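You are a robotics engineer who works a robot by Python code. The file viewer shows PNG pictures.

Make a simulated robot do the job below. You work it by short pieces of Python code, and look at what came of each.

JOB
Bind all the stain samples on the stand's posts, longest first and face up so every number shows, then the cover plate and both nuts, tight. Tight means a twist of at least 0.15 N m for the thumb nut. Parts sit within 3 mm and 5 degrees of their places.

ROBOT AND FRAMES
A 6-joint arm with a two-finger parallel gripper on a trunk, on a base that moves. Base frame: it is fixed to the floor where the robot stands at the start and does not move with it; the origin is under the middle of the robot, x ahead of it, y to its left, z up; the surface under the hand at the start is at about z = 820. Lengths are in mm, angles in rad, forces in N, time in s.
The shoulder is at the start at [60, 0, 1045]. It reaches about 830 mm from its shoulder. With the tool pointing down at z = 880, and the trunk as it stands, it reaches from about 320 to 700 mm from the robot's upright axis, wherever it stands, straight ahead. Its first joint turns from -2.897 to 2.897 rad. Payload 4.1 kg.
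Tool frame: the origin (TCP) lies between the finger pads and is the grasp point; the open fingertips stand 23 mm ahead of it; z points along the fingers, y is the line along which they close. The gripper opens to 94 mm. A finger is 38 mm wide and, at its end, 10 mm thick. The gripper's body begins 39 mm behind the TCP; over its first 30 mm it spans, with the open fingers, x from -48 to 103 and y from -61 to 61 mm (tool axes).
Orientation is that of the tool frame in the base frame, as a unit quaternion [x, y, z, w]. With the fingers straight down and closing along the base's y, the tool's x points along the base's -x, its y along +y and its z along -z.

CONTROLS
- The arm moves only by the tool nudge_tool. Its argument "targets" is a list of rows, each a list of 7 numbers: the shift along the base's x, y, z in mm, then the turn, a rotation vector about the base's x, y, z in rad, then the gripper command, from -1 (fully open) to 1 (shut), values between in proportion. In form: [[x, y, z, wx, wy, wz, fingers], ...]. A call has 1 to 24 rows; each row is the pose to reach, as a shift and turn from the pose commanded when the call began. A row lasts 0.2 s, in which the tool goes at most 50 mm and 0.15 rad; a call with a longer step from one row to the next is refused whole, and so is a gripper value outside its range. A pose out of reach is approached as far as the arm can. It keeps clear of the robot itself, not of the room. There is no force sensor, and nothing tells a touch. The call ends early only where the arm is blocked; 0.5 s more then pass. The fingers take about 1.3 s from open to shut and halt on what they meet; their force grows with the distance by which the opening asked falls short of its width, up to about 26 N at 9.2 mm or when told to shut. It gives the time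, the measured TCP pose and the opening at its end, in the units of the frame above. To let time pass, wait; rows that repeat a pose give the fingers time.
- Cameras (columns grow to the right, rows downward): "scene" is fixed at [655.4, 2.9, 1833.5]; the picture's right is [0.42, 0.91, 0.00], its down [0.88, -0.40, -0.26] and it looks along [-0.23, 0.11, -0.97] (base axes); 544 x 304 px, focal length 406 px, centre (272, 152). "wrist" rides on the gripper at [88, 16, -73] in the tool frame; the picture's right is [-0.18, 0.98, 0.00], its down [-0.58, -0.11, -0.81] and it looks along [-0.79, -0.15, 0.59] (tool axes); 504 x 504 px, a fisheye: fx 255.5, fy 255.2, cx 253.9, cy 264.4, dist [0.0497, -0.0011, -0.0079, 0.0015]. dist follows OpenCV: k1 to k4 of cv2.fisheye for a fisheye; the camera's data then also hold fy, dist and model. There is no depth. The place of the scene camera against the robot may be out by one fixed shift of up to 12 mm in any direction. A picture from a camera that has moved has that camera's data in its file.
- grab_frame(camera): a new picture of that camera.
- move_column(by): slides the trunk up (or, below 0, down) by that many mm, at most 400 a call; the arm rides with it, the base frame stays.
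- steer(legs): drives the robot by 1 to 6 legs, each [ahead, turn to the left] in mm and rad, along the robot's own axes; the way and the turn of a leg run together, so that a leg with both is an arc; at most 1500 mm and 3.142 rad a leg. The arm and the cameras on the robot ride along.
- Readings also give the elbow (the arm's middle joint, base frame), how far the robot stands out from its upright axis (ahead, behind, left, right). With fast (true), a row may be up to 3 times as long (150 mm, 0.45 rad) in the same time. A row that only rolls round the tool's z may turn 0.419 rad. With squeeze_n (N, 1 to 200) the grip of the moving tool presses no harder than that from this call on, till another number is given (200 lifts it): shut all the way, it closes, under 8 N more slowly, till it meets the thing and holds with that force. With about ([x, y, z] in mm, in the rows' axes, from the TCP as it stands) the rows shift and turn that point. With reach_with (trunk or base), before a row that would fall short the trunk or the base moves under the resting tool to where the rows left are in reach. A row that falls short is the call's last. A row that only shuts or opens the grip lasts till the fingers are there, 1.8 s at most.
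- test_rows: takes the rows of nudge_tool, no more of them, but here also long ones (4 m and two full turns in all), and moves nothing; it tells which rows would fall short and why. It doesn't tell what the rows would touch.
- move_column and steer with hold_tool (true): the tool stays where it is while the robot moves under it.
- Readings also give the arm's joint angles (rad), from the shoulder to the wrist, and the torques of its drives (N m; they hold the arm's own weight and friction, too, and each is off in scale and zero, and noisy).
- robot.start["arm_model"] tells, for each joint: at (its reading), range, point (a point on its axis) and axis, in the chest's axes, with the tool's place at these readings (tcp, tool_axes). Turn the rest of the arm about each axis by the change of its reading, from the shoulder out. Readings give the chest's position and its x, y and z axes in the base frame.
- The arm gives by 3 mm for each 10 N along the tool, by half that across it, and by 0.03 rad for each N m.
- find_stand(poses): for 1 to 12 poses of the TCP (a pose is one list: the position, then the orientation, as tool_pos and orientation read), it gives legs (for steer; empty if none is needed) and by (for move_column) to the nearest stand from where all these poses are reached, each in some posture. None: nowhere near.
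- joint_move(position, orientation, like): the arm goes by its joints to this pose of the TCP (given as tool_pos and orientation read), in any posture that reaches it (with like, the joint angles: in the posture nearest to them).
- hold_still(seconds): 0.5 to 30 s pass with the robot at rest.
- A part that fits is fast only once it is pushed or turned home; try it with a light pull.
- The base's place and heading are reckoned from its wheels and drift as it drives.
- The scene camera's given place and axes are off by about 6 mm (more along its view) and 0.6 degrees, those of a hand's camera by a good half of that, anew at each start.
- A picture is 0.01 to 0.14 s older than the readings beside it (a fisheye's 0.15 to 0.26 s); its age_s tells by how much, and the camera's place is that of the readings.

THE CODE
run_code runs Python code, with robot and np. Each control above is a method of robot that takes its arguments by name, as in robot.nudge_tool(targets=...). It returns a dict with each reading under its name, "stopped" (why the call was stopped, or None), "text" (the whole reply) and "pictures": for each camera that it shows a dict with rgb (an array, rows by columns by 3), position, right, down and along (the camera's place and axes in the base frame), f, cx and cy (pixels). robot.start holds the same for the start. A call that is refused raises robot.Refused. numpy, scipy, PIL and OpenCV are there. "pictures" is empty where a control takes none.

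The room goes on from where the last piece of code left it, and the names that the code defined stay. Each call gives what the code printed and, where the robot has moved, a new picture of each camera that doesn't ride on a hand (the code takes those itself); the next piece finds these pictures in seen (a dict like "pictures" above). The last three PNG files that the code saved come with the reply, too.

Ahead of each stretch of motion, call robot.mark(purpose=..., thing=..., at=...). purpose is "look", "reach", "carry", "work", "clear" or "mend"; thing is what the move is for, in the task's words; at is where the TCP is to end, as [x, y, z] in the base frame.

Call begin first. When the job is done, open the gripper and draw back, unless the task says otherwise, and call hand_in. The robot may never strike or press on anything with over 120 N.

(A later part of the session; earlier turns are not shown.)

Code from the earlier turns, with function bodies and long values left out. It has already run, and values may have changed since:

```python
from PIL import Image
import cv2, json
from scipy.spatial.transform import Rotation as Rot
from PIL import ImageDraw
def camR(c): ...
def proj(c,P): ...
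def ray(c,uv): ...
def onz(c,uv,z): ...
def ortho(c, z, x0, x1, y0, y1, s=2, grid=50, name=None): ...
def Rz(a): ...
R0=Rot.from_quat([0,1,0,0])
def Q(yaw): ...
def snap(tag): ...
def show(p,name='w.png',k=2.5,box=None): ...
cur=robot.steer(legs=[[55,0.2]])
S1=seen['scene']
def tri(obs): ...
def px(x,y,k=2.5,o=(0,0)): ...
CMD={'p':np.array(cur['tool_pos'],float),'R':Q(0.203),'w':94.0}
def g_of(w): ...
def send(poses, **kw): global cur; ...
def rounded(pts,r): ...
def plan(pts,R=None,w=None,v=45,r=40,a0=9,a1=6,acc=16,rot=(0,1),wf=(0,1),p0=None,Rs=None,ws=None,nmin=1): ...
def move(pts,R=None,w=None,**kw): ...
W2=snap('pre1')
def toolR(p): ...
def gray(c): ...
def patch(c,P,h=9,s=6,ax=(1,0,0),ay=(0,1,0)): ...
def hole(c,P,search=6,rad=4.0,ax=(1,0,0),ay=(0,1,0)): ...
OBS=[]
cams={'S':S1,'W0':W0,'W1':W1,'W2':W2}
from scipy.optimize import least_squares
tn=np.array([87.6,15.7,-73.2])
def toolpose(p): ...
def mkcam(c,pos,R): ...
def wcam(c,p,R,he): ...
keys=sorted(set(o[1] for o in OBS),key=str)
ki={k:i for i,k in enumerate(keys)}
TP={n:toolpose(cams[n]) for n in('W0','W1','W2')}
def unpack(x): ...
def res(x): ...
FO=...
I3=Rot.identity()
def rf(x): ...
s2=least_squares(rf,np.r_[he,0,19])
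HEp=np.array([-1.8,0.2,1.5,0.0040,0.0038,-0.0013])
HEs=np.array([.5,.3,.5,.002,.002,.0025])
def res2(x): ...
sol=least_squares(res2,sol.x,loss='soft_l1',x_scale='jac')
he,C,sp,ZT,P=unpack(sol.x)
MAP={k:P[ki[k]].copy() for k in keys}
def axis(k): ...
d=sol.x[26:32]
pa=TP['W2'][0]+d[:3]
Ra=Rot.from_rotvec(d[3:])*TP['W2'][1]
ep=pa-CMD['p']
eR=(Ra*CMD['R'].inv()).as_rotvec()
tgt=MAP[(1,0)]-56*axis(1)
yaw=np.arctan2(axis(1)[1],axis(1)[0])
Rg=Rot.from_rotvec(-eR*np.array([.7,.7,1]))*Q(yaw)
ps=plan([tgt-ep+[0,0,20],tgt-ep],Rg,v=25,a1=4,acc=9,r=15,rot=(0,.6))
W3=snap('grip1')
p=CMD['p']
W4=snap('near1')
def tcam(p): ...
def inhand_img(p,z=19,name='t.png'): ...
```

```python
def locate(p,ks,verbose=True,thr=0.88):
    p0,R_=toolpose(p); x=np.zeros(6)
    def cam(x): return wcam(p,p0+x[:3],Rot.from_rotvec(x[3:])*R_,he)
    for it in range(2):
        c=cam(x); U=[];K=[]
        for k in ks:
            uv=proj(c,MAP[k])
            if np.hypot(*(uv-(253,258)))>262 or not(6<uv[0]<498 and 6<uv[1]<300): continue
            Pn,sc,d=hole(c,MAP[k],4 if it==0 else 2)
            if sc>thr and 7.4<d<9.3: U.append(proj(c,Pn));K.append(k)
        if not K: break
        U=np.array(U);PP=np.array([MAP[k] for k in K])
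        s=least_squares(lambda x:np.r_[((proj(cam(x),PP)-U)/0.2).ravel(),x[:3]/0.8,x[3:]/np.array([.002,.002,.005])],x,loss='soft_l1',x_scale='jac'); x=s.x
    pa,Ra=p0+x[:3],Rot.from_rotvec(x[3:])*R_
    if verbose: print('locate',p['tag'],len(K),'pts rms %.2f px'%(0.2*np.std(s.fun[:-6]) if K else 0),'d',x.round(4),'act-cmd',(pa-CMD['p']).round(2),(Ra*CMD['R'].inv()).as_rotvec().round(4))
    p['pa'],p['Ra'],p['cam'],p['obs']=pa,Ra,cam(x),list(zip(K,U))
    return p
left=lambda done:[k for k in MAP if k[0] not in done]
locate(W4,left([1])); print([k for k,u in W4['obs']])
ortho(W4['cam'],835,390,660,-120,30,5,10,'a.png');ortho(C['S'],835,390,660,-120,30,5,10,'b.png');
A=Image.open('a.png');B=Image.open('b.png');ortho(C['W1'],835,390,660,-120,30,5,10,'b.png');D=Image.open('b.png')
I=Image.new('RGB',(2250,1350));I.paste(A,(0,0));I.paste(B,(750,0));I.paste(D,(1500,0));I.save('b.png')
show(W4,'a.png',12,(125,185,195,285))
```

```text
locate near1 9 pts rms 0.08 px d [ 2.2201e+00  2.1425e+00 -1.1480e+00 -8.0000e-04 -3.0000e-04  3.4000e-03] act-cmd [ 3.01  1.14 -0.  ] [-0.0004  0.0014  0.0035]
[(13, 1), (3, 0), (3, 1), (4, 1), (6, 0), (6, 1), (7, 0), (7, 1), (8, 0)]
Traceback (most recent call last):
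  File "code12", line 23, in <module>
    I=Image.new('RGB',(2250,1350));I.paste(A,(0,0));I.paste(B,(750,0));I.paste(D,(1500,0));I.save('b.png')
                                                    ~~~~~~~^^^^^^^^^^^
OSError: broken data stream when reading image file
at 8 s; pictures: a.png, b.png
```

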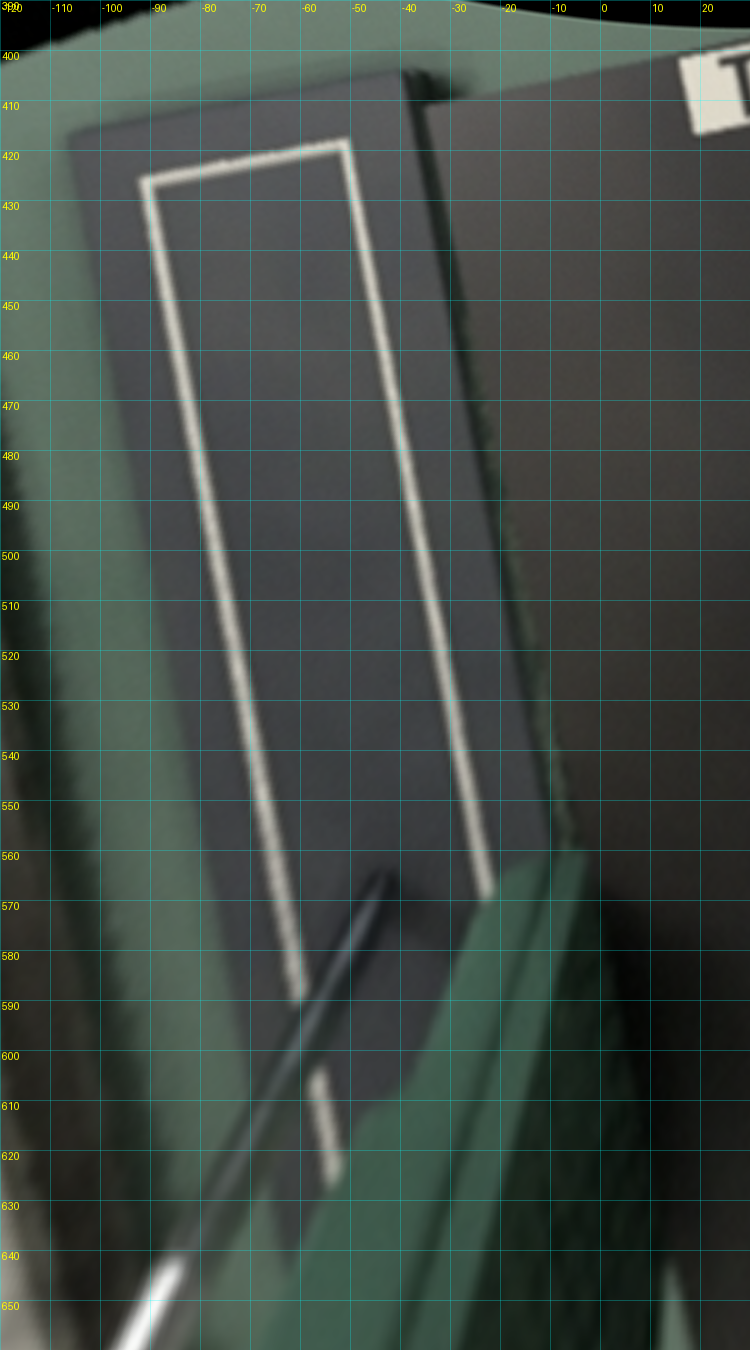

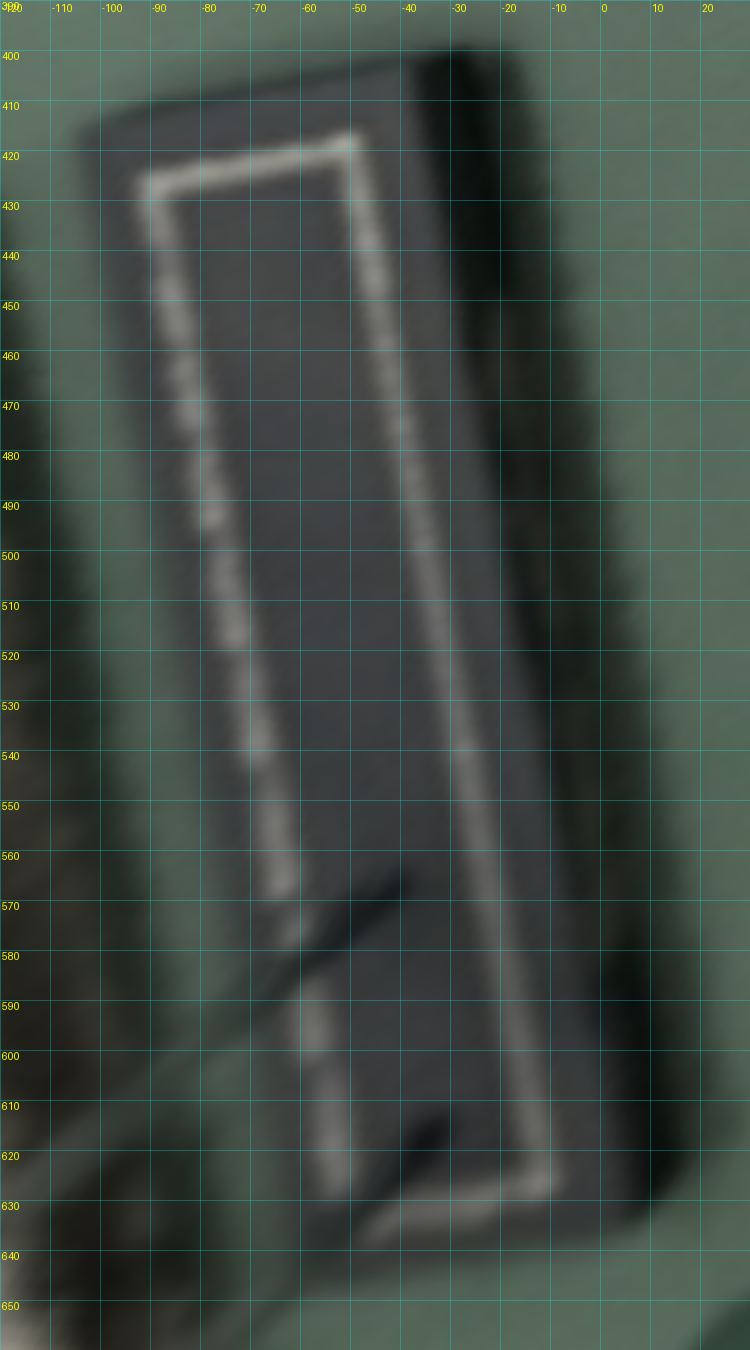

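```python
show(W4,'a.png',12,(125,185,195,285))
cams['W3']=W3; cams['W4']=W4
locate(W3,left([1]))
for n in('W3','W4'):
    TP[n]=toolpose(cams[n]); C[n]=cams[n]['cam']
    OBS+= [(n,k,u) for k,u in cams[n]['obs']]
def sframe(st):
    a=np.array([np.cos(st[3]),np.sin(st[3]),0]); b=np.array([-a[1],a[0],0]); return np.array(st[:3]),a,b
# st: tail-line centre x,y,z, yaw, half width, length
ST=np.array([422.5,-71,835,0.19,20.5,212])
def ridge(c,P,n,t,h=6):
    s=np.arange(-h,h+.01,.25); G=P+s[:,None,None]*n+np.arange(-3,3.1,1)[None,:,None]*t
    uv=proj(c,G).astype(np.float32); g=cv2.remap(gray(c),uv[...,0],uv[...,1],cv2.INTER_CUBIC).mean(1)
    l,r=g[:6].mean(),g[-6:].mean(); g=g-np.linspace(l,r,len(g))
    if g.max()<18 or abs(l-r)>10 or max(l,r)>100: return None
    w=np.clip(g-0.3*g.max(),0,None); return proj(c,P+n*(w*s).sum()/w.sum())
def outline_obs(c,st):
    o,a,b=sframe(st); out=[]
    for sg in(-1,1):
        for u in np.arange(10,st[5]-8,8):
            r=ridge(c,o+a*u+b*sg*st[4],b,a)
            if r is not None: out.append((0 if sg<0 else 1,r))
    for e in(0,1):
        for v in(-10,-3,3,10):
            r=ridge(c,o+a*e*st[5]+b*v,a,b)
            if r is not None: out.append((2+e,r))
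    return out
def outline_res(c,st,ob):
    o,a,b=sframe(st); U=np.array([u for i,u in ob]); ii=np.array([i for i,u in ob])
    Pw=onz(c,U,st[2]); q=Pw-o; u,v=q@a,q@b
    d=np.choose(ii,[v+st[4],v-st[4],u,u-st[5]]); n=np.where((ii<2)[:,None],b,a)
    sc=np.linalg.norm(proj(c,Pw+n*0.1)-U,axis=1)/0.1
    return d*sc
LO={n:outline_obs(C[n],ST) for n in('S','W0','W1','W4')}; print({n:np.bincount([i for i,u in o],minlength=4) for n,o in LO.items()})
def BA():
    global he,C,ZT,MAP,ST,DP
    nf=len(TP); o1=13+6*nf
    def un(x):
        he=x[:6]; C={'S':mkcam(S1,S1['position']+x[6:9],Rot.from_rotvec(x[9:12])*Rot.from_matrix(camR(S1).T))}
        for i,n in enumerate(TP):
            d=x[13+6*i:19+6*i]; C[n]=wcam(cams[n],TP[n][0]+d[:3],Rot.from_rotvec(d[3:])*TP[n][1],he)
        return he,C,x[12],x[o1:o1+6],x[o1+6:].reshape(-1,3)
    ob={n:([ki[a[1]] for a in OBS if a[0]==n],np.array([a[2] for a in OBS if a[0]==n])) for n in cams}
    def rs(x):
        he,C,z,st,P=un(x); r=[(he-HEp)/HEs,x[6:9]/9,x[9:12]/0.01]
        for i,n in enumerate(TP):
            d=x[13+6*i:19+6*i]; r+=[d[:3]/(np.array([3,3,.8]) if n=='W0' else .8),d[3:]/(np.array([.002,.002,.007]) if n=='W0' else np.array([.002,.002,.004]))]
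        for n in C:
            if len(ob[n][0]): r.append(((proj(C[n],P[ob[n][0]])-ob[n][1])/0.12).ravel())
            if LO.get(n): r.append(outline_res(C[n],st,LO[n])/0.25)
        for k in range(1,18):
            r.append([(np.linalg.norm(P[ki[(k,0)]]-P[ki[(k,1)]])-50)/0.05])
            if k not in(7,17): r.append([(P[ki[(k,i)]][2]-z)/0.2 for i in(0,1)])
        return np.concatenate(r)
    x0=np.r_[he,sol.x[6:12],ZT,np.zeros(6*nf),ST,np.array([MAP[k] for k in keys]).ravel()]
    s=least_squares(rs,x0,loss='soft_l1',x_scale='jac',max_nfev=40)
    he,C,ZT,ST,P=un(s.x); MAP={k:P[ki[k]].copy() for k in keys}; DP={n:s.x[13+6*i:19+6*i] for i,n in enumerate(TP)}
    sd=np.sqrt(np.diag(np.linalg.inv(s.jac.T@s.jac)))
    print('he',he.round(4),'ZT',round(ZT,2),'ST',ST.round(4),'sd',sd[o1:o1+6].round(3),'rms',np.std(s.fun).round(2))
    for n in DP: print(n,DP[n].round(4))
np.set_printoptions(suppress=True,linewidth=160)
BA(); LO={n:outline_obs(C[n],ST) for n in('S','W0','W1','W4')}; BA()
for n in LO: print(n,outline_res(C[n],ST,LO[n]).std().round(2))
```

```text
locate grip1 5 pts rms 0.07 px d [ 9.822e-01  3.184e-01 -9.671e-01  2.000e-04 -4.000e-04  4.500e-03] act-cmd [  27.3   226.44 -103.24] [-0.0003  0.0025  0.0197]
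{'S': array([ 4, 23,  0,  3]), 'W0': array([ 9, 14,  4,  0]), 'W1': array([ 6, 25,  4,  1]), 'W4': array([21, 18,  4,  0])}
he [-1.8049  0.2038  1.5056  0.0036  0.0038 -0.001 ] ZT 838.0 ST [420.7963 -70.4111 836.1804   0.1833  20.0976 212.2369] sd [1.101 0.831 0.828 0.003 0.058 0.488] rms 0.45
W0 [-0.6655  0.337  -0.2034 -0.0004  0.0006  0.0001]
W1 [-0.6555  0.238   0.5214 -0.0006  0.001   0.0017]
W2 [-0.3498 -0.8107  1.4248  0.0012  0.0002 -0.01  ]
W3 [ 0.3754 -0.3958 -0.3196  0.0001 -0.0006  0.0009]
W4 [ 0.7574  1.6508 -1.1314  0.0004 -0.0012  0.0004]
he [-1.8049  0.2034  1.5067  0.0036  0.0036 -0.001 ] ZT 838.05 ST [420.875  -70.3059 836.2208   0.1829  20.0563 212.0873] sd [1.106 0.822 0.816 0.003 0.048 0.428] rms 0.45
W0 [-0.6885  0.3554 -0.2118 -0.0005  0.0006  0.    ]
W1 [-0.6713  0.2598  0.5017 -0.0008  0.001   0.0017]
W2 [-0.3521 -0.826   1.4547  0.0011  0.0002 -0.01  ]
W3 [ 0.3813 -0.4132 -0.2853  0.0001 -0.0005  0.0008]
W4 [ 0.7771  1.5951 -1.2135  0.0008 -0.0013  0.0005]
S 0.09
W0 0.12
W1 0.06
W4 0.05
at 8 s; pictures: a.png
```

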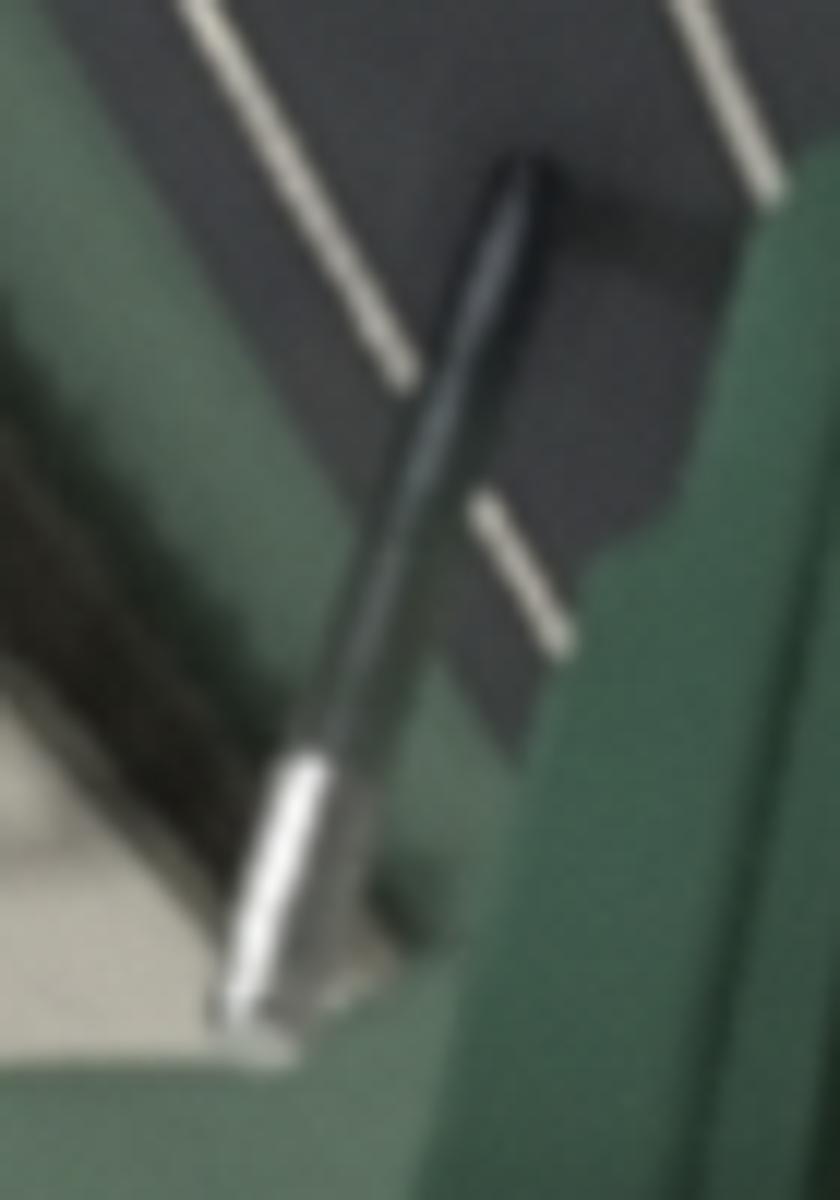

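```python
o,a,b=sframe(ST)
def postview(c,P,z0,z1,s=12,h=10):
    d=np.array(P)-c['position']; d[2]=0; d/=np.linalg.norm(d); n=np.array([-d[1],d[0],0])
    Z,T=np.meshgrid(np.arange(z1,z0,-1/s),np.arange(-h,h,1/s),indexing='ij')
    G=np.array([P[0],P[1],0])+T[...,None]*n+Z[...,None]*np.array([0,0,1.])
    uv=proj(c,G).astype(np.float32); im=cv2.remap(np.ascontiguousarray(c['rgb']),uv[...,0],uv[...,1],cv2.INTER_CUBIC)
    im=(255*(im/255.)**0.6).astype(np.uint8); I=Image.fromarray(im); dr=ImageDraw.Draw(I,'RGBA')
    for t in(-3,3): dr.line([((t+h)*s,0),((t+h)*s,I.height)],fill=(255,0,0,110))
    for z in range(int(np.ceil(z0/10)*10),int(z1),10): dr.line([(0,(z1-z)*s),(25,(z1-z)*s)],fill=(255,255,0,255)); dr.text((2,(z1-z)*s),str(z),fill=(255,255,0,255))
    return I
def hcat(ims,name):
    I=Image.new('RGB',(sum(i.width+6 for i in ims),max(i.height for i in ims))); x=0
    for i in ims: I.paste(i,(x,0)); x+=i.width+6
    I.save(name)
PI=o+147*a; PO=o+197*a; print(PI,PO)
hcat([postview(C['W4'],PI,825,930),postview(C['W1'],PI,825,930),postview(C['W1'],PO,825,930)],'a.png')
ims=[]
for P_ in(PI,PO):
    im,X,Y=patch(C['S'],[P_[0],P_[1],916],12,20,a,b); I=Image.fromarray(np.clip(im,0,255).astype(np.uint8)); d=ImageDraw.Draw(I); d.ellipse([180,180,300,300],outline='red'); ims.append(I)
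hcat(ims,'b.png')
```

```text
[565.42191061 -43.56286797 836.2207717 ] [614.58752967 -34.46661036 836.2207717 ]
at 8 s; pictures: a.png, b.png
```

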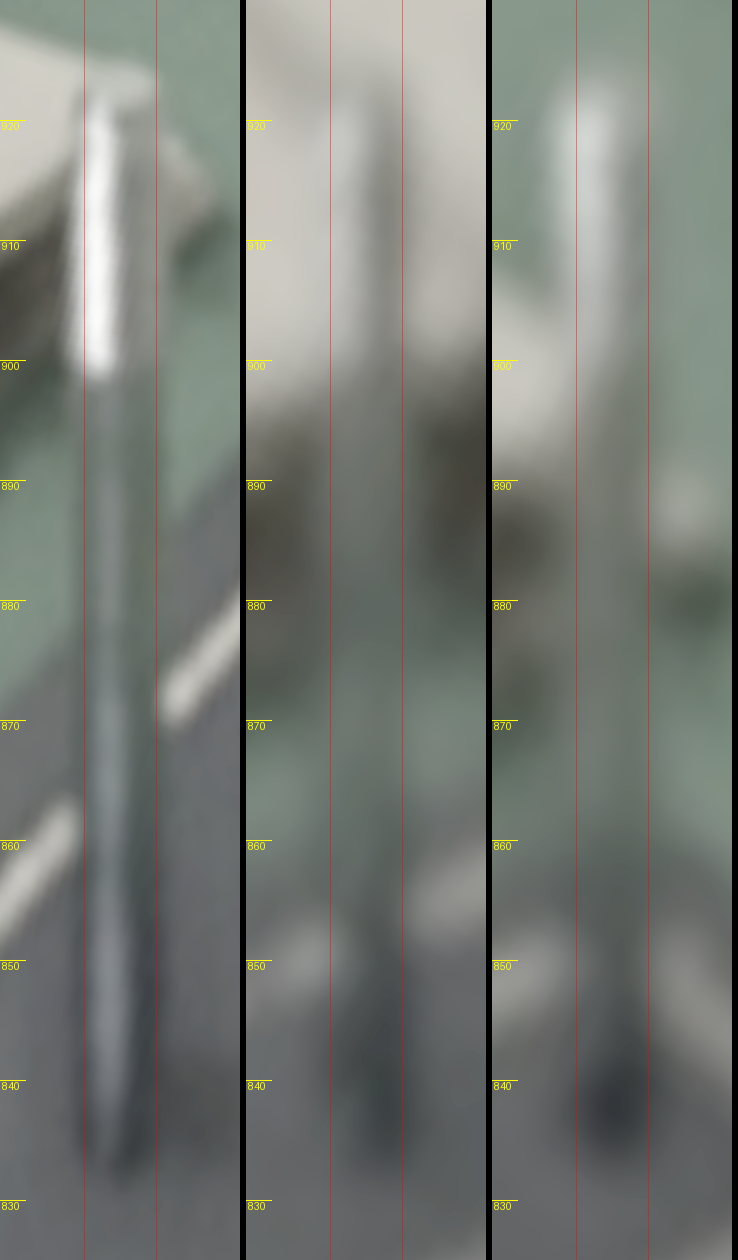

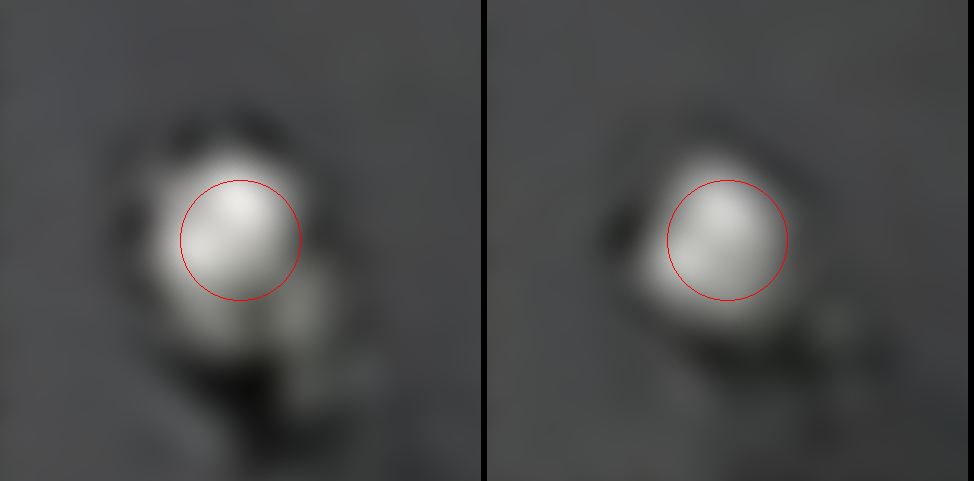

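```python
def lin(c):
    if '_lin' not in c: c['_lin']=np.ascontiguousarray(c['rgb']).astype(np.float32)
    return c['_lin']
def edges(c,Pp,N,T,h=1.6,hp=2.5):
    # Pp,N,T: points, normals, tangents (n,3). returns pixel of edge, strength
    U=proj(c,Pp); dn=(proj(c,Pp+0.1*N)-U)/0.1; dt=(proj(c,Pp+0.1*T)-U)/0.1
    t=dt/np.linalg.norm(dt,axis=1,keepdims=True); n=np.stack([-t[:,1],t[:,0]],1); n*=np.sign((n*dn).sum(1))[:,None]
    H=np.maximum(hp,h*(n*dn).sum(1)); s=np.linspace(-1,1,41)
    G=U[:,None,None,:]+(H[:,None]*s)[:,:,None,None]*n[:,None,None,:]+np.array([-1,0,1.])[None,None,:,None]*t[:,None,None,:]
    G=G.reshape(len(U),-1,2).astype(np.float32)
    v=cv2.remap(lin(c),G[...,0],G[...,1],cv2.INTER_CUBIC).reshape(len(U),41,3,3).mean(2)
    g=np.linalg.norm(v[:,4:]-v[:,:-4],axis=-1)/(H[:,None]*0.2); ss=s[2:-2]
    w=np.clip(g-0.6*g.max(1,keepdims=True),0,None); off=(w*ss).sum(1)/np.maximum(w.sum(1),1e-6)*H
    st=g.max(1)*((g.argmax(1)>1)&(g.argmax(1)<35))
    return U+n*off[:,None],n,st
def seg(p0,p1,m):
    p0=np.array([*p0,0.]);p1=np.array([*p1,0.]);t=(p1-p0)/np.linalg.norm(p1-p0)
    Pp=p0+np.linspace(0,1,m)[:,None]*(p1-p0); return Pp,np.tile([t[1],-t[0],0],(m,1)),np.tile(t,(m,1))
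def circ(cx,r,m=16):
    a=np.arange(m)*2*np.pi/m; N=np.stack([np.cos(a),np.sin(a),0*a],1); return N*r+[cx,0,0],N,np.stack([-N[:,1],N[:,0],0*a],1)
def meas(c,O,R,sg,h=2.5):
    Pp,N,T=[R.apply(v) for v in sg]; U,n,st=edges(c,Pp+O,N,T,h); ok=st>3
    d=ray(c,U); nz=R.apply([0,0,1]); t=((O-c['position'])@nz)/(d@nz); q=R.inv().apply(c['position']+d*t[:,None]-O)
    return q[ok]
def sam(k):
    a_=axis(k); return MAP[(k,0)],Rz(np.arctan2(a_[1],a_[0]))*Rot.from_rotvec([0,-np.arcsin(a_[2]),0])
for k,ns in((1,['W2','W3']),(3,['W2','W4']),(4,['W2']),(6,['W2','W4']),(7,['W2']),(8,['W4','W1']),(9,['W1']),(10,['W1']),(11,['W1']),(12,['W1']),(13,['W1']),(14,['W1']),(15,['W1']),(16,['W1']),(2,['W1']),(5,['W1'])):
    O,R=sam(k); L=146-8*(k-1)
    for n in ns:
        c=C[n]; f=lambda sg,i: np.median(meas(c,O,R,sg)[:,i]).round(2)
        print(k,n,'tail',f(seg((-L,-15),(-L,2),10),0),-L,'sides',f(seg((-L+12,-18),(-L+60,-18),10),1),f(seg((-L+12,18),(-L+60,18),10),1),'label',f(seg((14,-12),(14,12),10),0),f(seg((36,-12),(36,12),10),0),f(seg((17,-16.5),(33,-16.5),8),1),f(seg((17,16.5),(33,16.5),8),1),'end',f(seg((64,-12),(64,12),10),0),'r',np.median(np.linalg.norm(meas(c,O,R,circ(0,4.2),1.5)[:,:2],axis=1)).round(2))
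```

```text
1 W2 tail -146.32 -146 sides -18.2 18.04 label 14.49 35.69 -16.38 16.49 end 63.54 r 4.06
numpy/_core/fromnumeric.py:3860: RuntimeWarning: Mean of empty slice.
  return _methods._mean(a, axis=axis, dtype=dtype,
numpy/_core/_methods.py:144: RuntimeWarning: invalid value encountered in scalar divide
  ret = ret.dtype.type(ret / rcount)
1 W3 tail -146.08 -146 sides -19.65 16.44 label 15.69 nan -16.51 16.31 end 64.02 r 4.16
3 W2 tail -130.08 -130 sides -18.05 18.07 label 14.74 35.8 -16.69 15.6 end 66.1 r 3.97
3 W4 tail -129.74 -130 sides -18.23 17.77 label 14.67 36.14 -16.56 17.1 end 63.9 r 3.85
4 W2 tail -122.29 -122 sides -17.94 18.16 label 14.92 35.73 -16.28 16.99 end 64.09 r 4.23
6 W2 tail -105.77 -106 sides -18.03 18.04 label 13.67 35.66 -16.51 16.55 end 63.81 r 4.58
6 W4 tail -105.57 -106 sides -18.41 18.16 label 14.68 36.12 -16.53 17.34 end 63.92 r 4.01
7 W2 tail -97.78 -98 sides -18.17 18.21 label 14.65 35.49 -18.22 16.45 end 63.56 r 4.07
8 W4 tail -90.26 -90 sides -18.26 18.31 label 14.58 34.93 -16.33 16.02 end nan r 4.21
8 W1 tail -90.23 -90 sides -18.96 18.19 label 14.34 35.36 -17.41 16.77 end 64.09 r 3.47
9 W1 tail -82.25 -82 sides -18.6 18.75 label 14.75 35.56 -16.48 17.2 end 64.24 r 3.63
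10 W1 tail -74.22 -74 sides -18.3 18.67 label 14.98 35.61 -16.73 17.62 end 64.3 r 3.71
11 W1 tail -66.52 -66 sides -18.8 18.46 label 14.95 35.47 -16.77 17.6 end 64.32 r 3.8
12 W1 tail -58.13 -58 sides -18.3 18.68 label 15.0 35.6 -17.39 17.3 end 64.31 r 3.83
13 W1 tail -50.26 -50 sides -18.3 18.62 label 14.96 35.41 -17.82 17.76 end 64.04 r 3.64
14 W1 tail -42.21 -42 sides -18.06 18.6 label 14.94 35.5 -16.98 17.98 end 64.49 r 3.92
15 W1 tail -34.21 -34 sides -18.33 18.7 label 15.09 35.35 -18.19 18.16 end 64.42 r 3.8
16 W1 tail -26.16 -26 sides -18.25 18.57 label 16.54 35.1 -18.2 18.43 end 64.25 r 3.72
2 W1 tail -138.08 -138 sides -16.54 19.4 label 13.91 35.44 -16.97 18.42 end 63.45 r 2.93
5 W1 tail -114.29 -114 sides -18.28 18.42 label 15.62 nan -18.83 16.84 end nan r 5.32
at 8 s; pictures: none, as the robot has not moved
```

```python
def tailL(k): return 146-8*(k-1) if k<17 else 14
def visible(Pt,w):
    # tool-frame points seen from the wrist camera past fingers and body
    c0=tn+he[:3]; ok=np.ones(len(Pt),bool); d=Pt-c0
    t=(-39-c0[2])/d[:,2]; ok&=~((c0[0]+t*d[:,0]<28.0)&(t>0)&(t<1))
    for t in np.linspace(.3,1.0,60):
        q=c0+t*d; ay=np.abs(q[:,1])
        ok&=~((np.abs(q[:,0])<21.5)&(ay>w/2-1.2)&(ay<w/2+np.where(q[:,2]>0,13,19))&(q[:,2]<25))
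    return ok
def model(k):
    L=tailL(k); S_=[seg((-L,-15),(-L,3 if k<17 else 15),8),circ(0,4.15),circ(50,4.15),seg((64,-14),(64,14),8)]
    m=int((L+60)/4)
    S_+=[seg((-L+3,-18.05),(61,-18.05),m),seg((-L+10,18.05),(61,18.05),m)]
    if k<17: S_+=[seg((14.7,-13),(14.7,13),8),seg((35.5,-13),(35.5,13),8)]
    Pp,N,T=[np.concatenate(v) for v in zip(*S_)]
    keep=~((k<17)&(np.abs(Pp[:,1])>18)&(Pp[:,0]>12)&(Pp[:,0]<38))
    return Pp[keep],N[keep],T[keep]
Ry=Rot.from_rotvec([0,np.pi,0])
def fitpose(c,k,O0,R0_,sig,vis,name=None,hs=(3,1.6,1.2,1.2)):
    Pp,N,T=model(k); x=np.zeros(6)
    pose=lambda x:(O0+x[:3],Rot.from_rotvec(x[3:])*R0_)
    for h in hs:
        O,R=pose(x); Pw=O+R.apply(Pp); uv=proj(c,Pw)
        ok=vis(Pw)&(np.hypot(*(uv-(253,258)).T)>0)&(uv[:,1]>3)&(uv[:,0]>3)&(uv[:,0]<500)&(np.hypot(*(uv-(253.9,264.4)).T)<268)
        U,n,st=edges(c,Pw[ok],R.apply(N[ok]),R.apply(T[ok]),h,2.2); g=st>4; U,n,Pm,st=U[g],n[g],Pp[ok][g],st[g]
        sg=0.2+2.0/st
        def rs(x):
            O,R=pose(x); return np.r_[((proj(c,O+R.apply(Pm))-U)*n).sum(1)/sg,x/sig]
        s=least_squares(rs,x,loss='cauchy',f_scale=1.0 if h<2 else 4,x_scale=sig); x=s.x
    O,R=pose(x); sd=np.sqrt(np.diag(np.linalg.inv(s.jac.T@s.jac)))
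    if name:
        I=Image.fromarray(c['rgb'][:320]).resize((1512,960),Image.BICUBIC); d=ImageDraw.Draw(I)
        for u in (proj(c,O+R.apply(Pm))+.5)*3: d.ellipse([u[0]-1.5,u[1]-1.5,u[0]+1.5,u[1]+1.5],fill='cyan')
        I.save(name)
    return O,R,len(U),np.median(np.abs(s.fun[:-6]*sg)),sd
def inhand(p,k,off,name=None,rev=False,z=19):
    R_=Ry if not rev else Rz(np.pi)*Ry
    O,R,n,e,sd=fitpose(tcam(p),k,np.array([off if rev else -off,0,z]),R_,np.array([2,.5,1.5,.01,.02,.01]),lambda P:visible(P,36),name)
    print('in hand',k,O.round(2),(R*R_.inv()).as_rotvec().round(4),'n',n,'res %.2f'%e,'sd',sd.round(3))
    return O,R
inhand(W3,1,55); IH=inhand(W4,1,55,'a.png')
```

```text
in hand 1 [-54.79   0.26  18.74] [-0.0095 -0.0037 -0.0016] n 64 res 0.10 sd [0.049 0.07  0.059 0.008 0.002 0.001]
in hand 1 [-55.03   0.37  18.5 ] [-0.0149  0.0271 -0.0033] n 71 res 0.24 sd [0.042 0.094 0.082 0.01  0.002 0.001]
at 8 s; pictures: a.png
```

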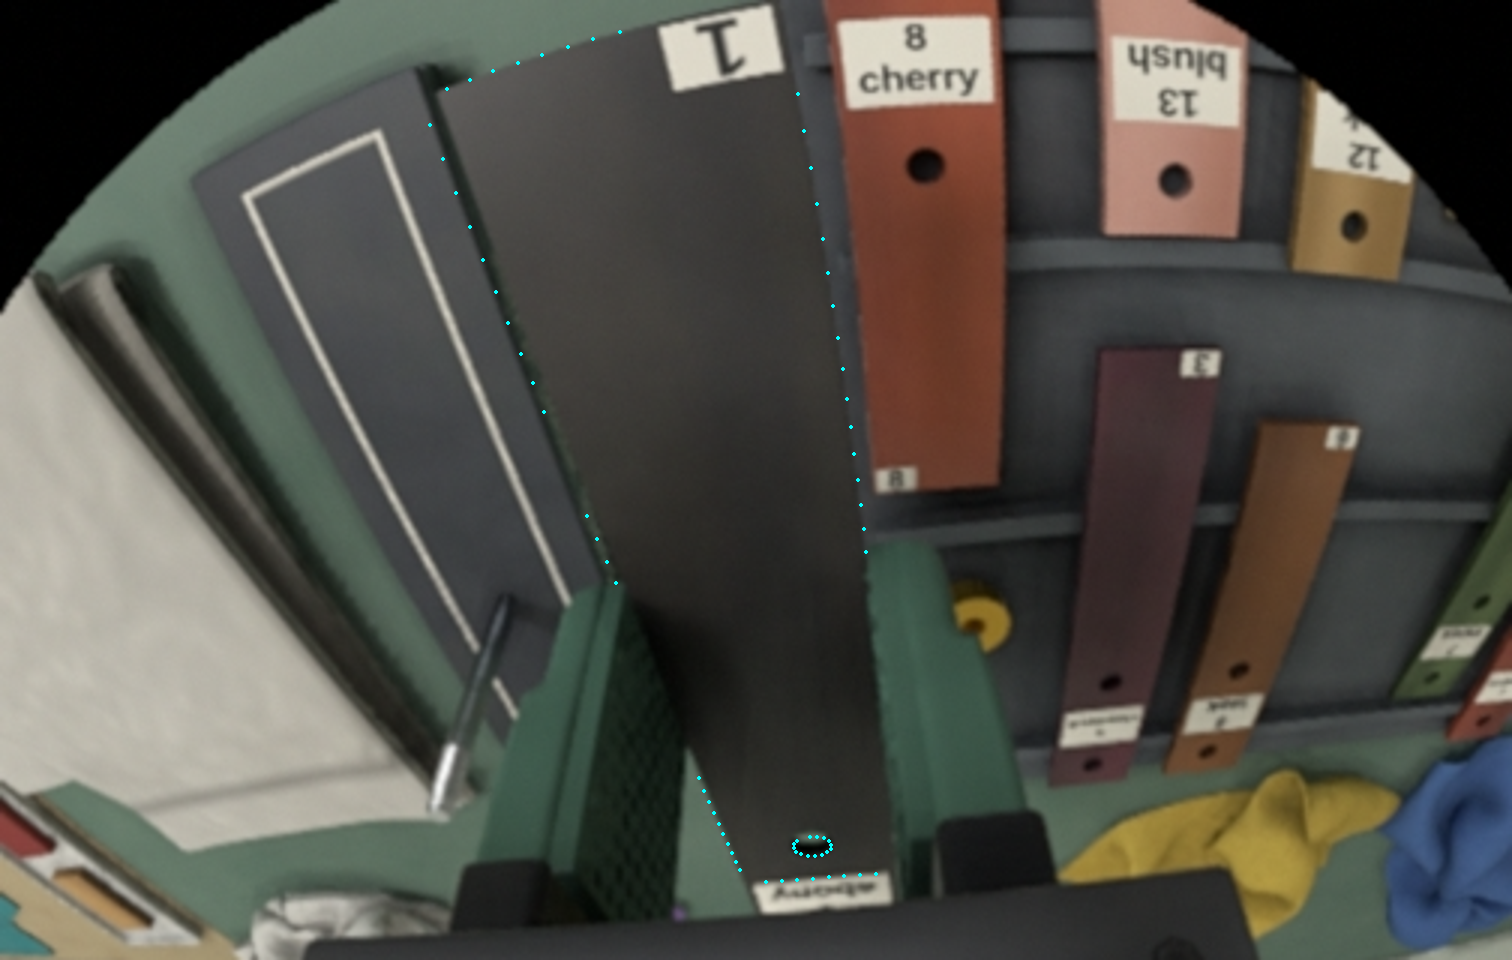

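```python
import time
def model(k):
    L=tailL(k); S_=[seg((-L,-15),(-L,3 if k<17 else 15),8),circ(0,4.15),circ(50,4.15),seg((64,-14),(64,14),8)]
    m=int((L+60)/4)
    S_+=[seg((-L+3,-18.05),(61,-18.05),m),seg((-L+10,18.05),(61,18.05),m)]
    if k<17: S_+=[seg((14.7,-13),(14.7,13),8),seg((35.5,-13),(35.5,13),8)]
    Pp,N,T=[np.concatenate(v) for v in zip(*S_)]
    keep=~((k<17)&(np.abs(Pp[:,1])>18)&(Pp[:,0]>12)&(Pp[:,0]<38))
    return Pp[keep],N[keep],T[keep]
IH=inhand(W3,1,55)
def recheck(p,k,IH,name=None):
    O,R,n,e,sd=fitpose(tcam(p),k,IH[0],IH[1],np.array([.5,.2,.5,.003,.006,.002]),lambda P:visible(P,36),name,hs=(1.0,1.0))
    print('recheck',(O-IH[0]).round(2),(R*IH[1].inv()).as_rotvec().round(4),'res %.2f'%e); return O,R
recheck(W4,1,IH)
def place_pose(IH,ztop):
    # tool pose that puts the held part's holes on the post axes, level, top face at ztop
    O,R=IH; ax=R.apply([1,0,0]); ay=np.array([0,1.,0])*np.sign(R.apply([0,1,0])[1]); ay-=ax*(ax@ay); ay/=np.linalg.norm(ay)
    Rs=Rot.from_matrix(np.stack([ax,ay,np.cross(ax,ay)],1))
    Rt=Rz(ST[3])*Rs.inv(); return np.array([PI[0],PI[1],ztop])-Rt.apply(O),Rt
pa=TP['W4'][0]+DP['W4'][:3]; Ra=Rot.from_rotvec(DP['W4'][3:])*TP['W4'][1]
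ep=pa-CMD['p']; eR=(Ra*CMD['R'].inv()).as_rotvec(); print(ep,eR)
pt,Rt=place_pose(IH,933); print(pt,(Rt*R0.inv()).as_rotvec())
robot.mark(purpose='carry',thing='stain sample 1',at=pt.tolist())
move([pt-ep+[0,0,7],pt-ep],Rot.from_rotvec(-eR)*Rt,r=20,a1=3,acc=14)
time.sleep(0.2)
W5=snap('hover1'); show(W5); locate(W5,left([1])); recheck(W5,1,IH)
print('off target',W5['pa']-pt,(W5['Ra']*Rt.inv()).as_rotvec())
Image.fromarray(robot.grab_frame(camera='scene')['pictures']['scene']['rgb']).crop((190,170,290,280)).resize((1000,1100),Image.BICUBIC).save('s.png')
```

```text
in hand 1 [-54.79   0.26  18.74] [-0.0095 -0.0037 -0.0016] n 64 res 0.10 sd [0.049 0.07  0.059 0.008 0.002 0.001]
recheck [-0.02  0.02  0.03] [-0.0007  0.0003 -0.0005] res 0.10
[ 1.56572546  0.59539381 -0.06734978] [0.00124446 0.0003991  0.00061804]
[511.64588954 -53.68500393 951.94429778] [-0.00033739  0.00371147  0.18131172]
t 9.5 rows 6 cmd [510.1 -54.3 952. ] err [ 1.1 -1.9  0.4] [ 0.004 -0.001  0.004] w 34.8 stopped None
locate hover1 5 pts rms 0.07 px d [-0.9973  0.7654  0.2597  0.0014  0.0004  0.0001] act-cmd [ 0.09 -1.32  0.86] [ 0.0041 -0.0007  0.0029]
recheck [-0.11  0.09  0.01] [-0.0002  0.0057  0.0014] res 0.08
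off target [-1.47157462 -1.9195044   0.92357627] [ 0.00283833 -0.0011156   0.00228459]
at 10 s; pictures: scene, w.png, s.png
```

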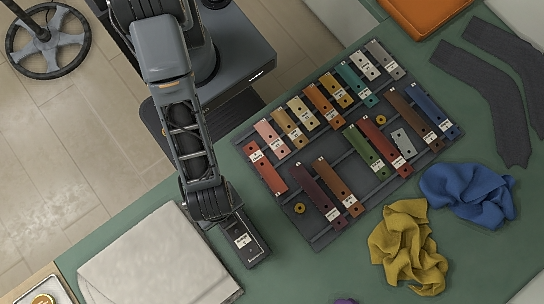

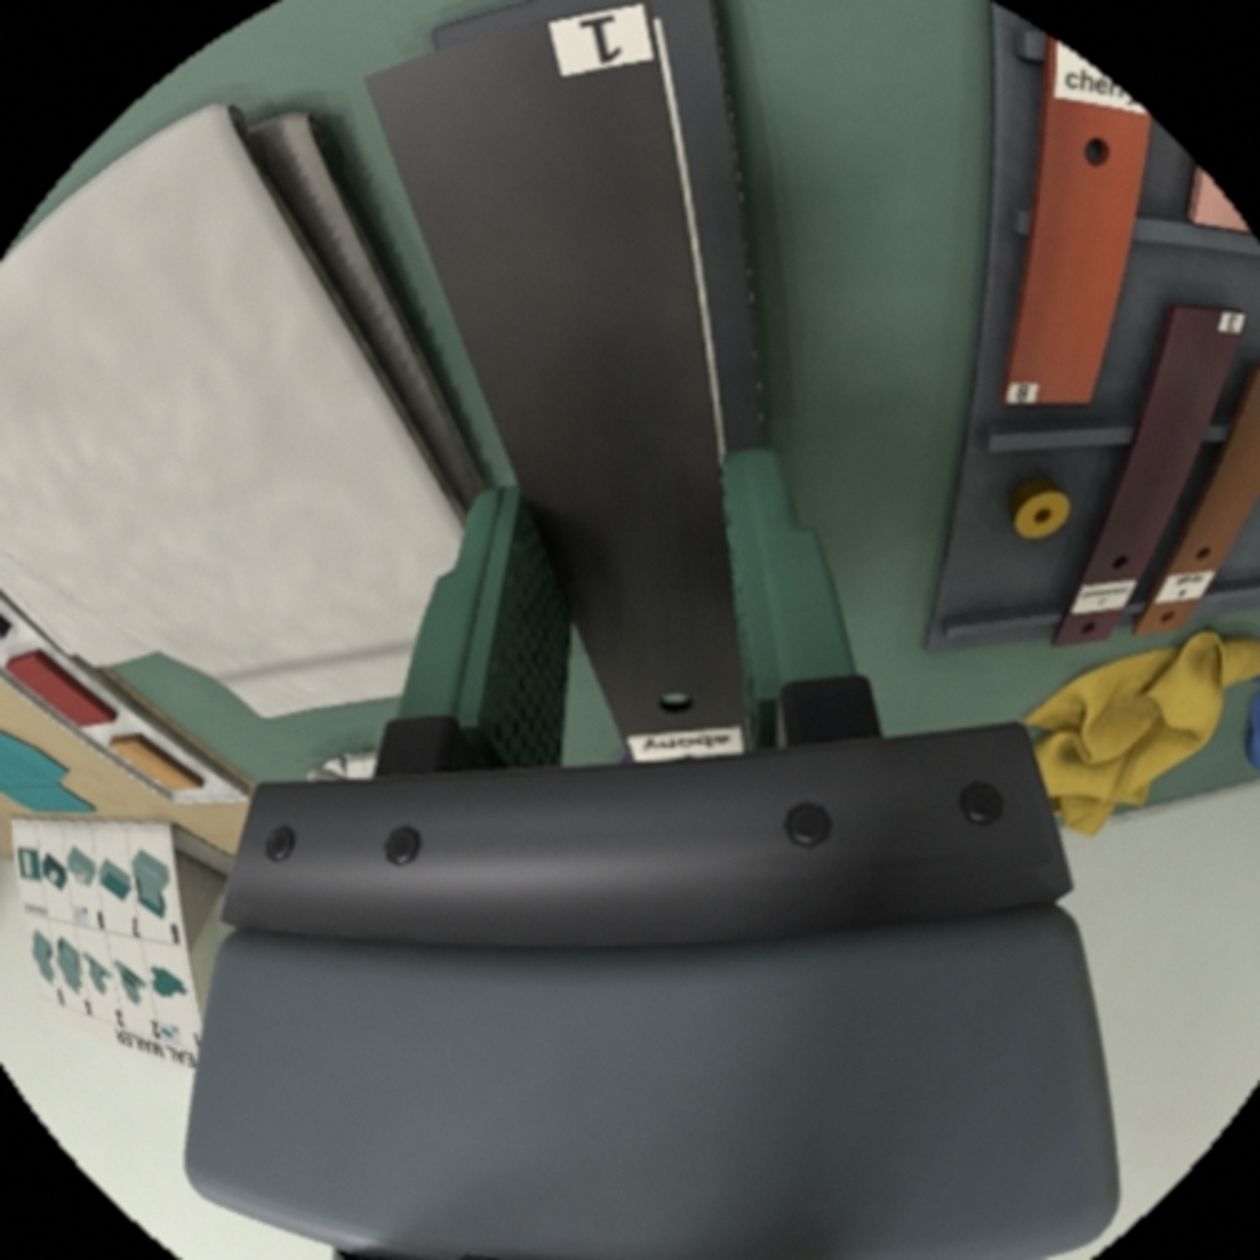

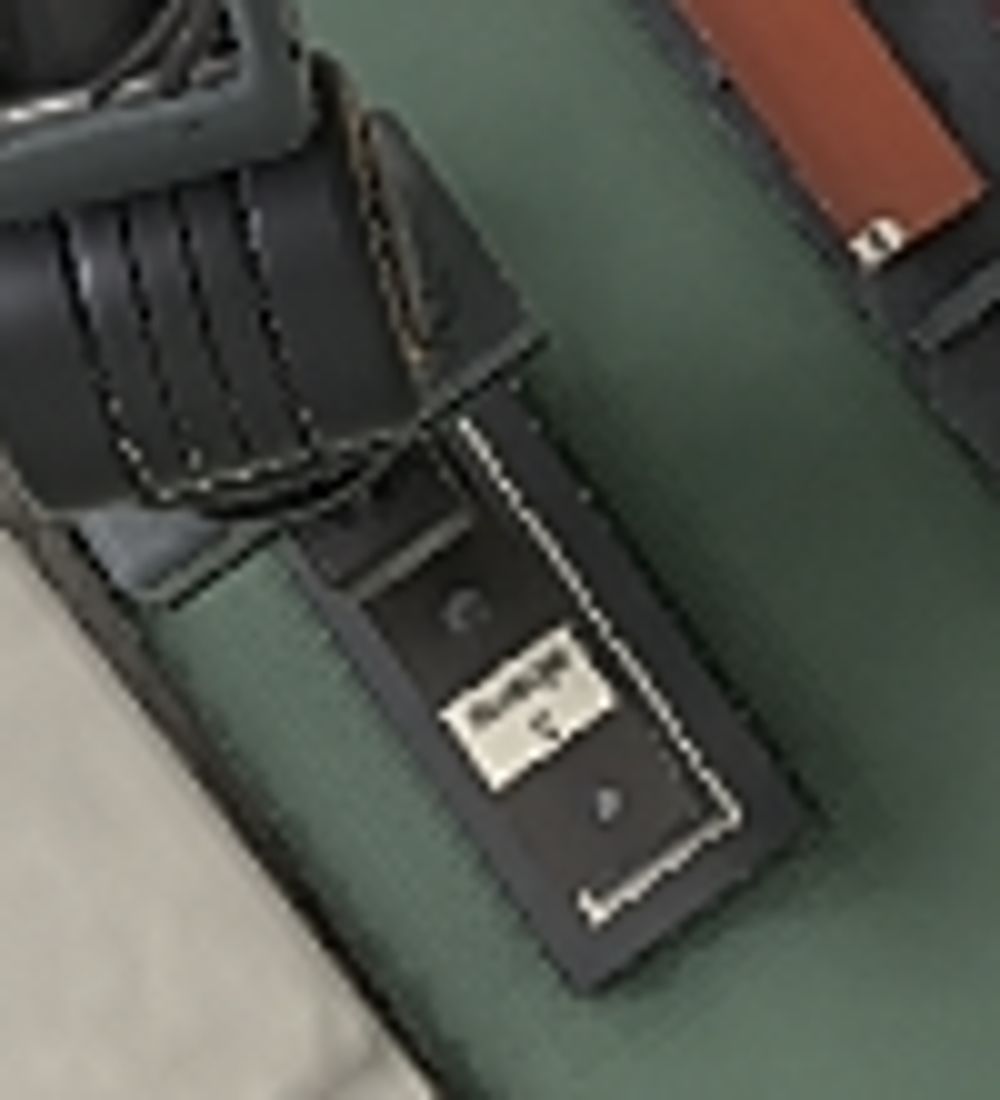

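```python
cams['W5']=W5; TP['W5']=toolpose(W5); C['W5']=W5['cam']; OBS+=[('W5',k,u) for k,u in W5['obs']]
o,a,b=sframe(ST)
LO['W5']=[(1,r) for r in [ridge(W5['cam'],o+a*u+b*ST[4],b,a,4) for u in np.arange(25,110,6)] if r is not None]; print(len(LO['W5']),outline_res(W5['cam'],ST,LO['W5']).round(2))
BA(); o,a,b=sframe(ST); PI=o+147*a; PO=o+197*a
for n in('W2','W3','W4','W5'):
    p=cams[n]; p['pa']=TP[n][0]+DP[n][:3]; p['Ra']=Rot.from_rotvec(DP[n][3:])*TP[n][1]; p['cam']=C[n]
def holeerr(p,IH):
    r=[]
    for u,P_ in((0,PI),(50,PO)):
        h=p['pa']+p['Ra'].apply(IH[0]+IH[1].apply([u,0,0])); r.append([(h-P_)@a,(h-P_)@b,h[2]])
    return np.round(r,2)
print(holeerr(W5,IH))
ortho(C['W5'],834,380,700,-120,260,4,20,'a.png');ortho(C['W4'],834,380,700,-120,260,4,20,'b.png');
```

```text
15 [-0.72 -0.7  -0.69 -0.64 -0.67 -0.62 -0.6  -0.61 -0.59 -0.55 -0.53 -0.52 -0.5  -0.52 -0.45]
he [-1.7992  0.2024  1.5087  0.0034  0.0037 -0.0016] ZT 837.93 ST [421.4752 -70.7197 836.092    0.1842  20.0669 212.193 ] sd [0.968 0.754 0.782 0.002 0.048 0.421] rms 0.44
W0 [-0.5395 -0.0136 -0.1857 -0.0007  0.0005  0.0007]
W1 [-0.595  -0.0819  0.5139 -0.0011  0.0009  0.0023]
W2 [-0.1615 -1.0082  1.4084  0.0009  0.0001 -0.0094]
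W3 [ 0.5744 -0.5996 -0.3458 -0.0002 -0.0005  0.0015]
W4 [ 1.2389  1.2892 -1.2187  0.0006 -0.0014  0.0012]
W5 [-0.5476  0.769   0.0208  0.0014  0.0003 -0.0004]
[[ -1.84  -1.22 933.78]
 [ -1.84  -1.2  933.87]]
at 10 s; pictures: a.png, b.png
```

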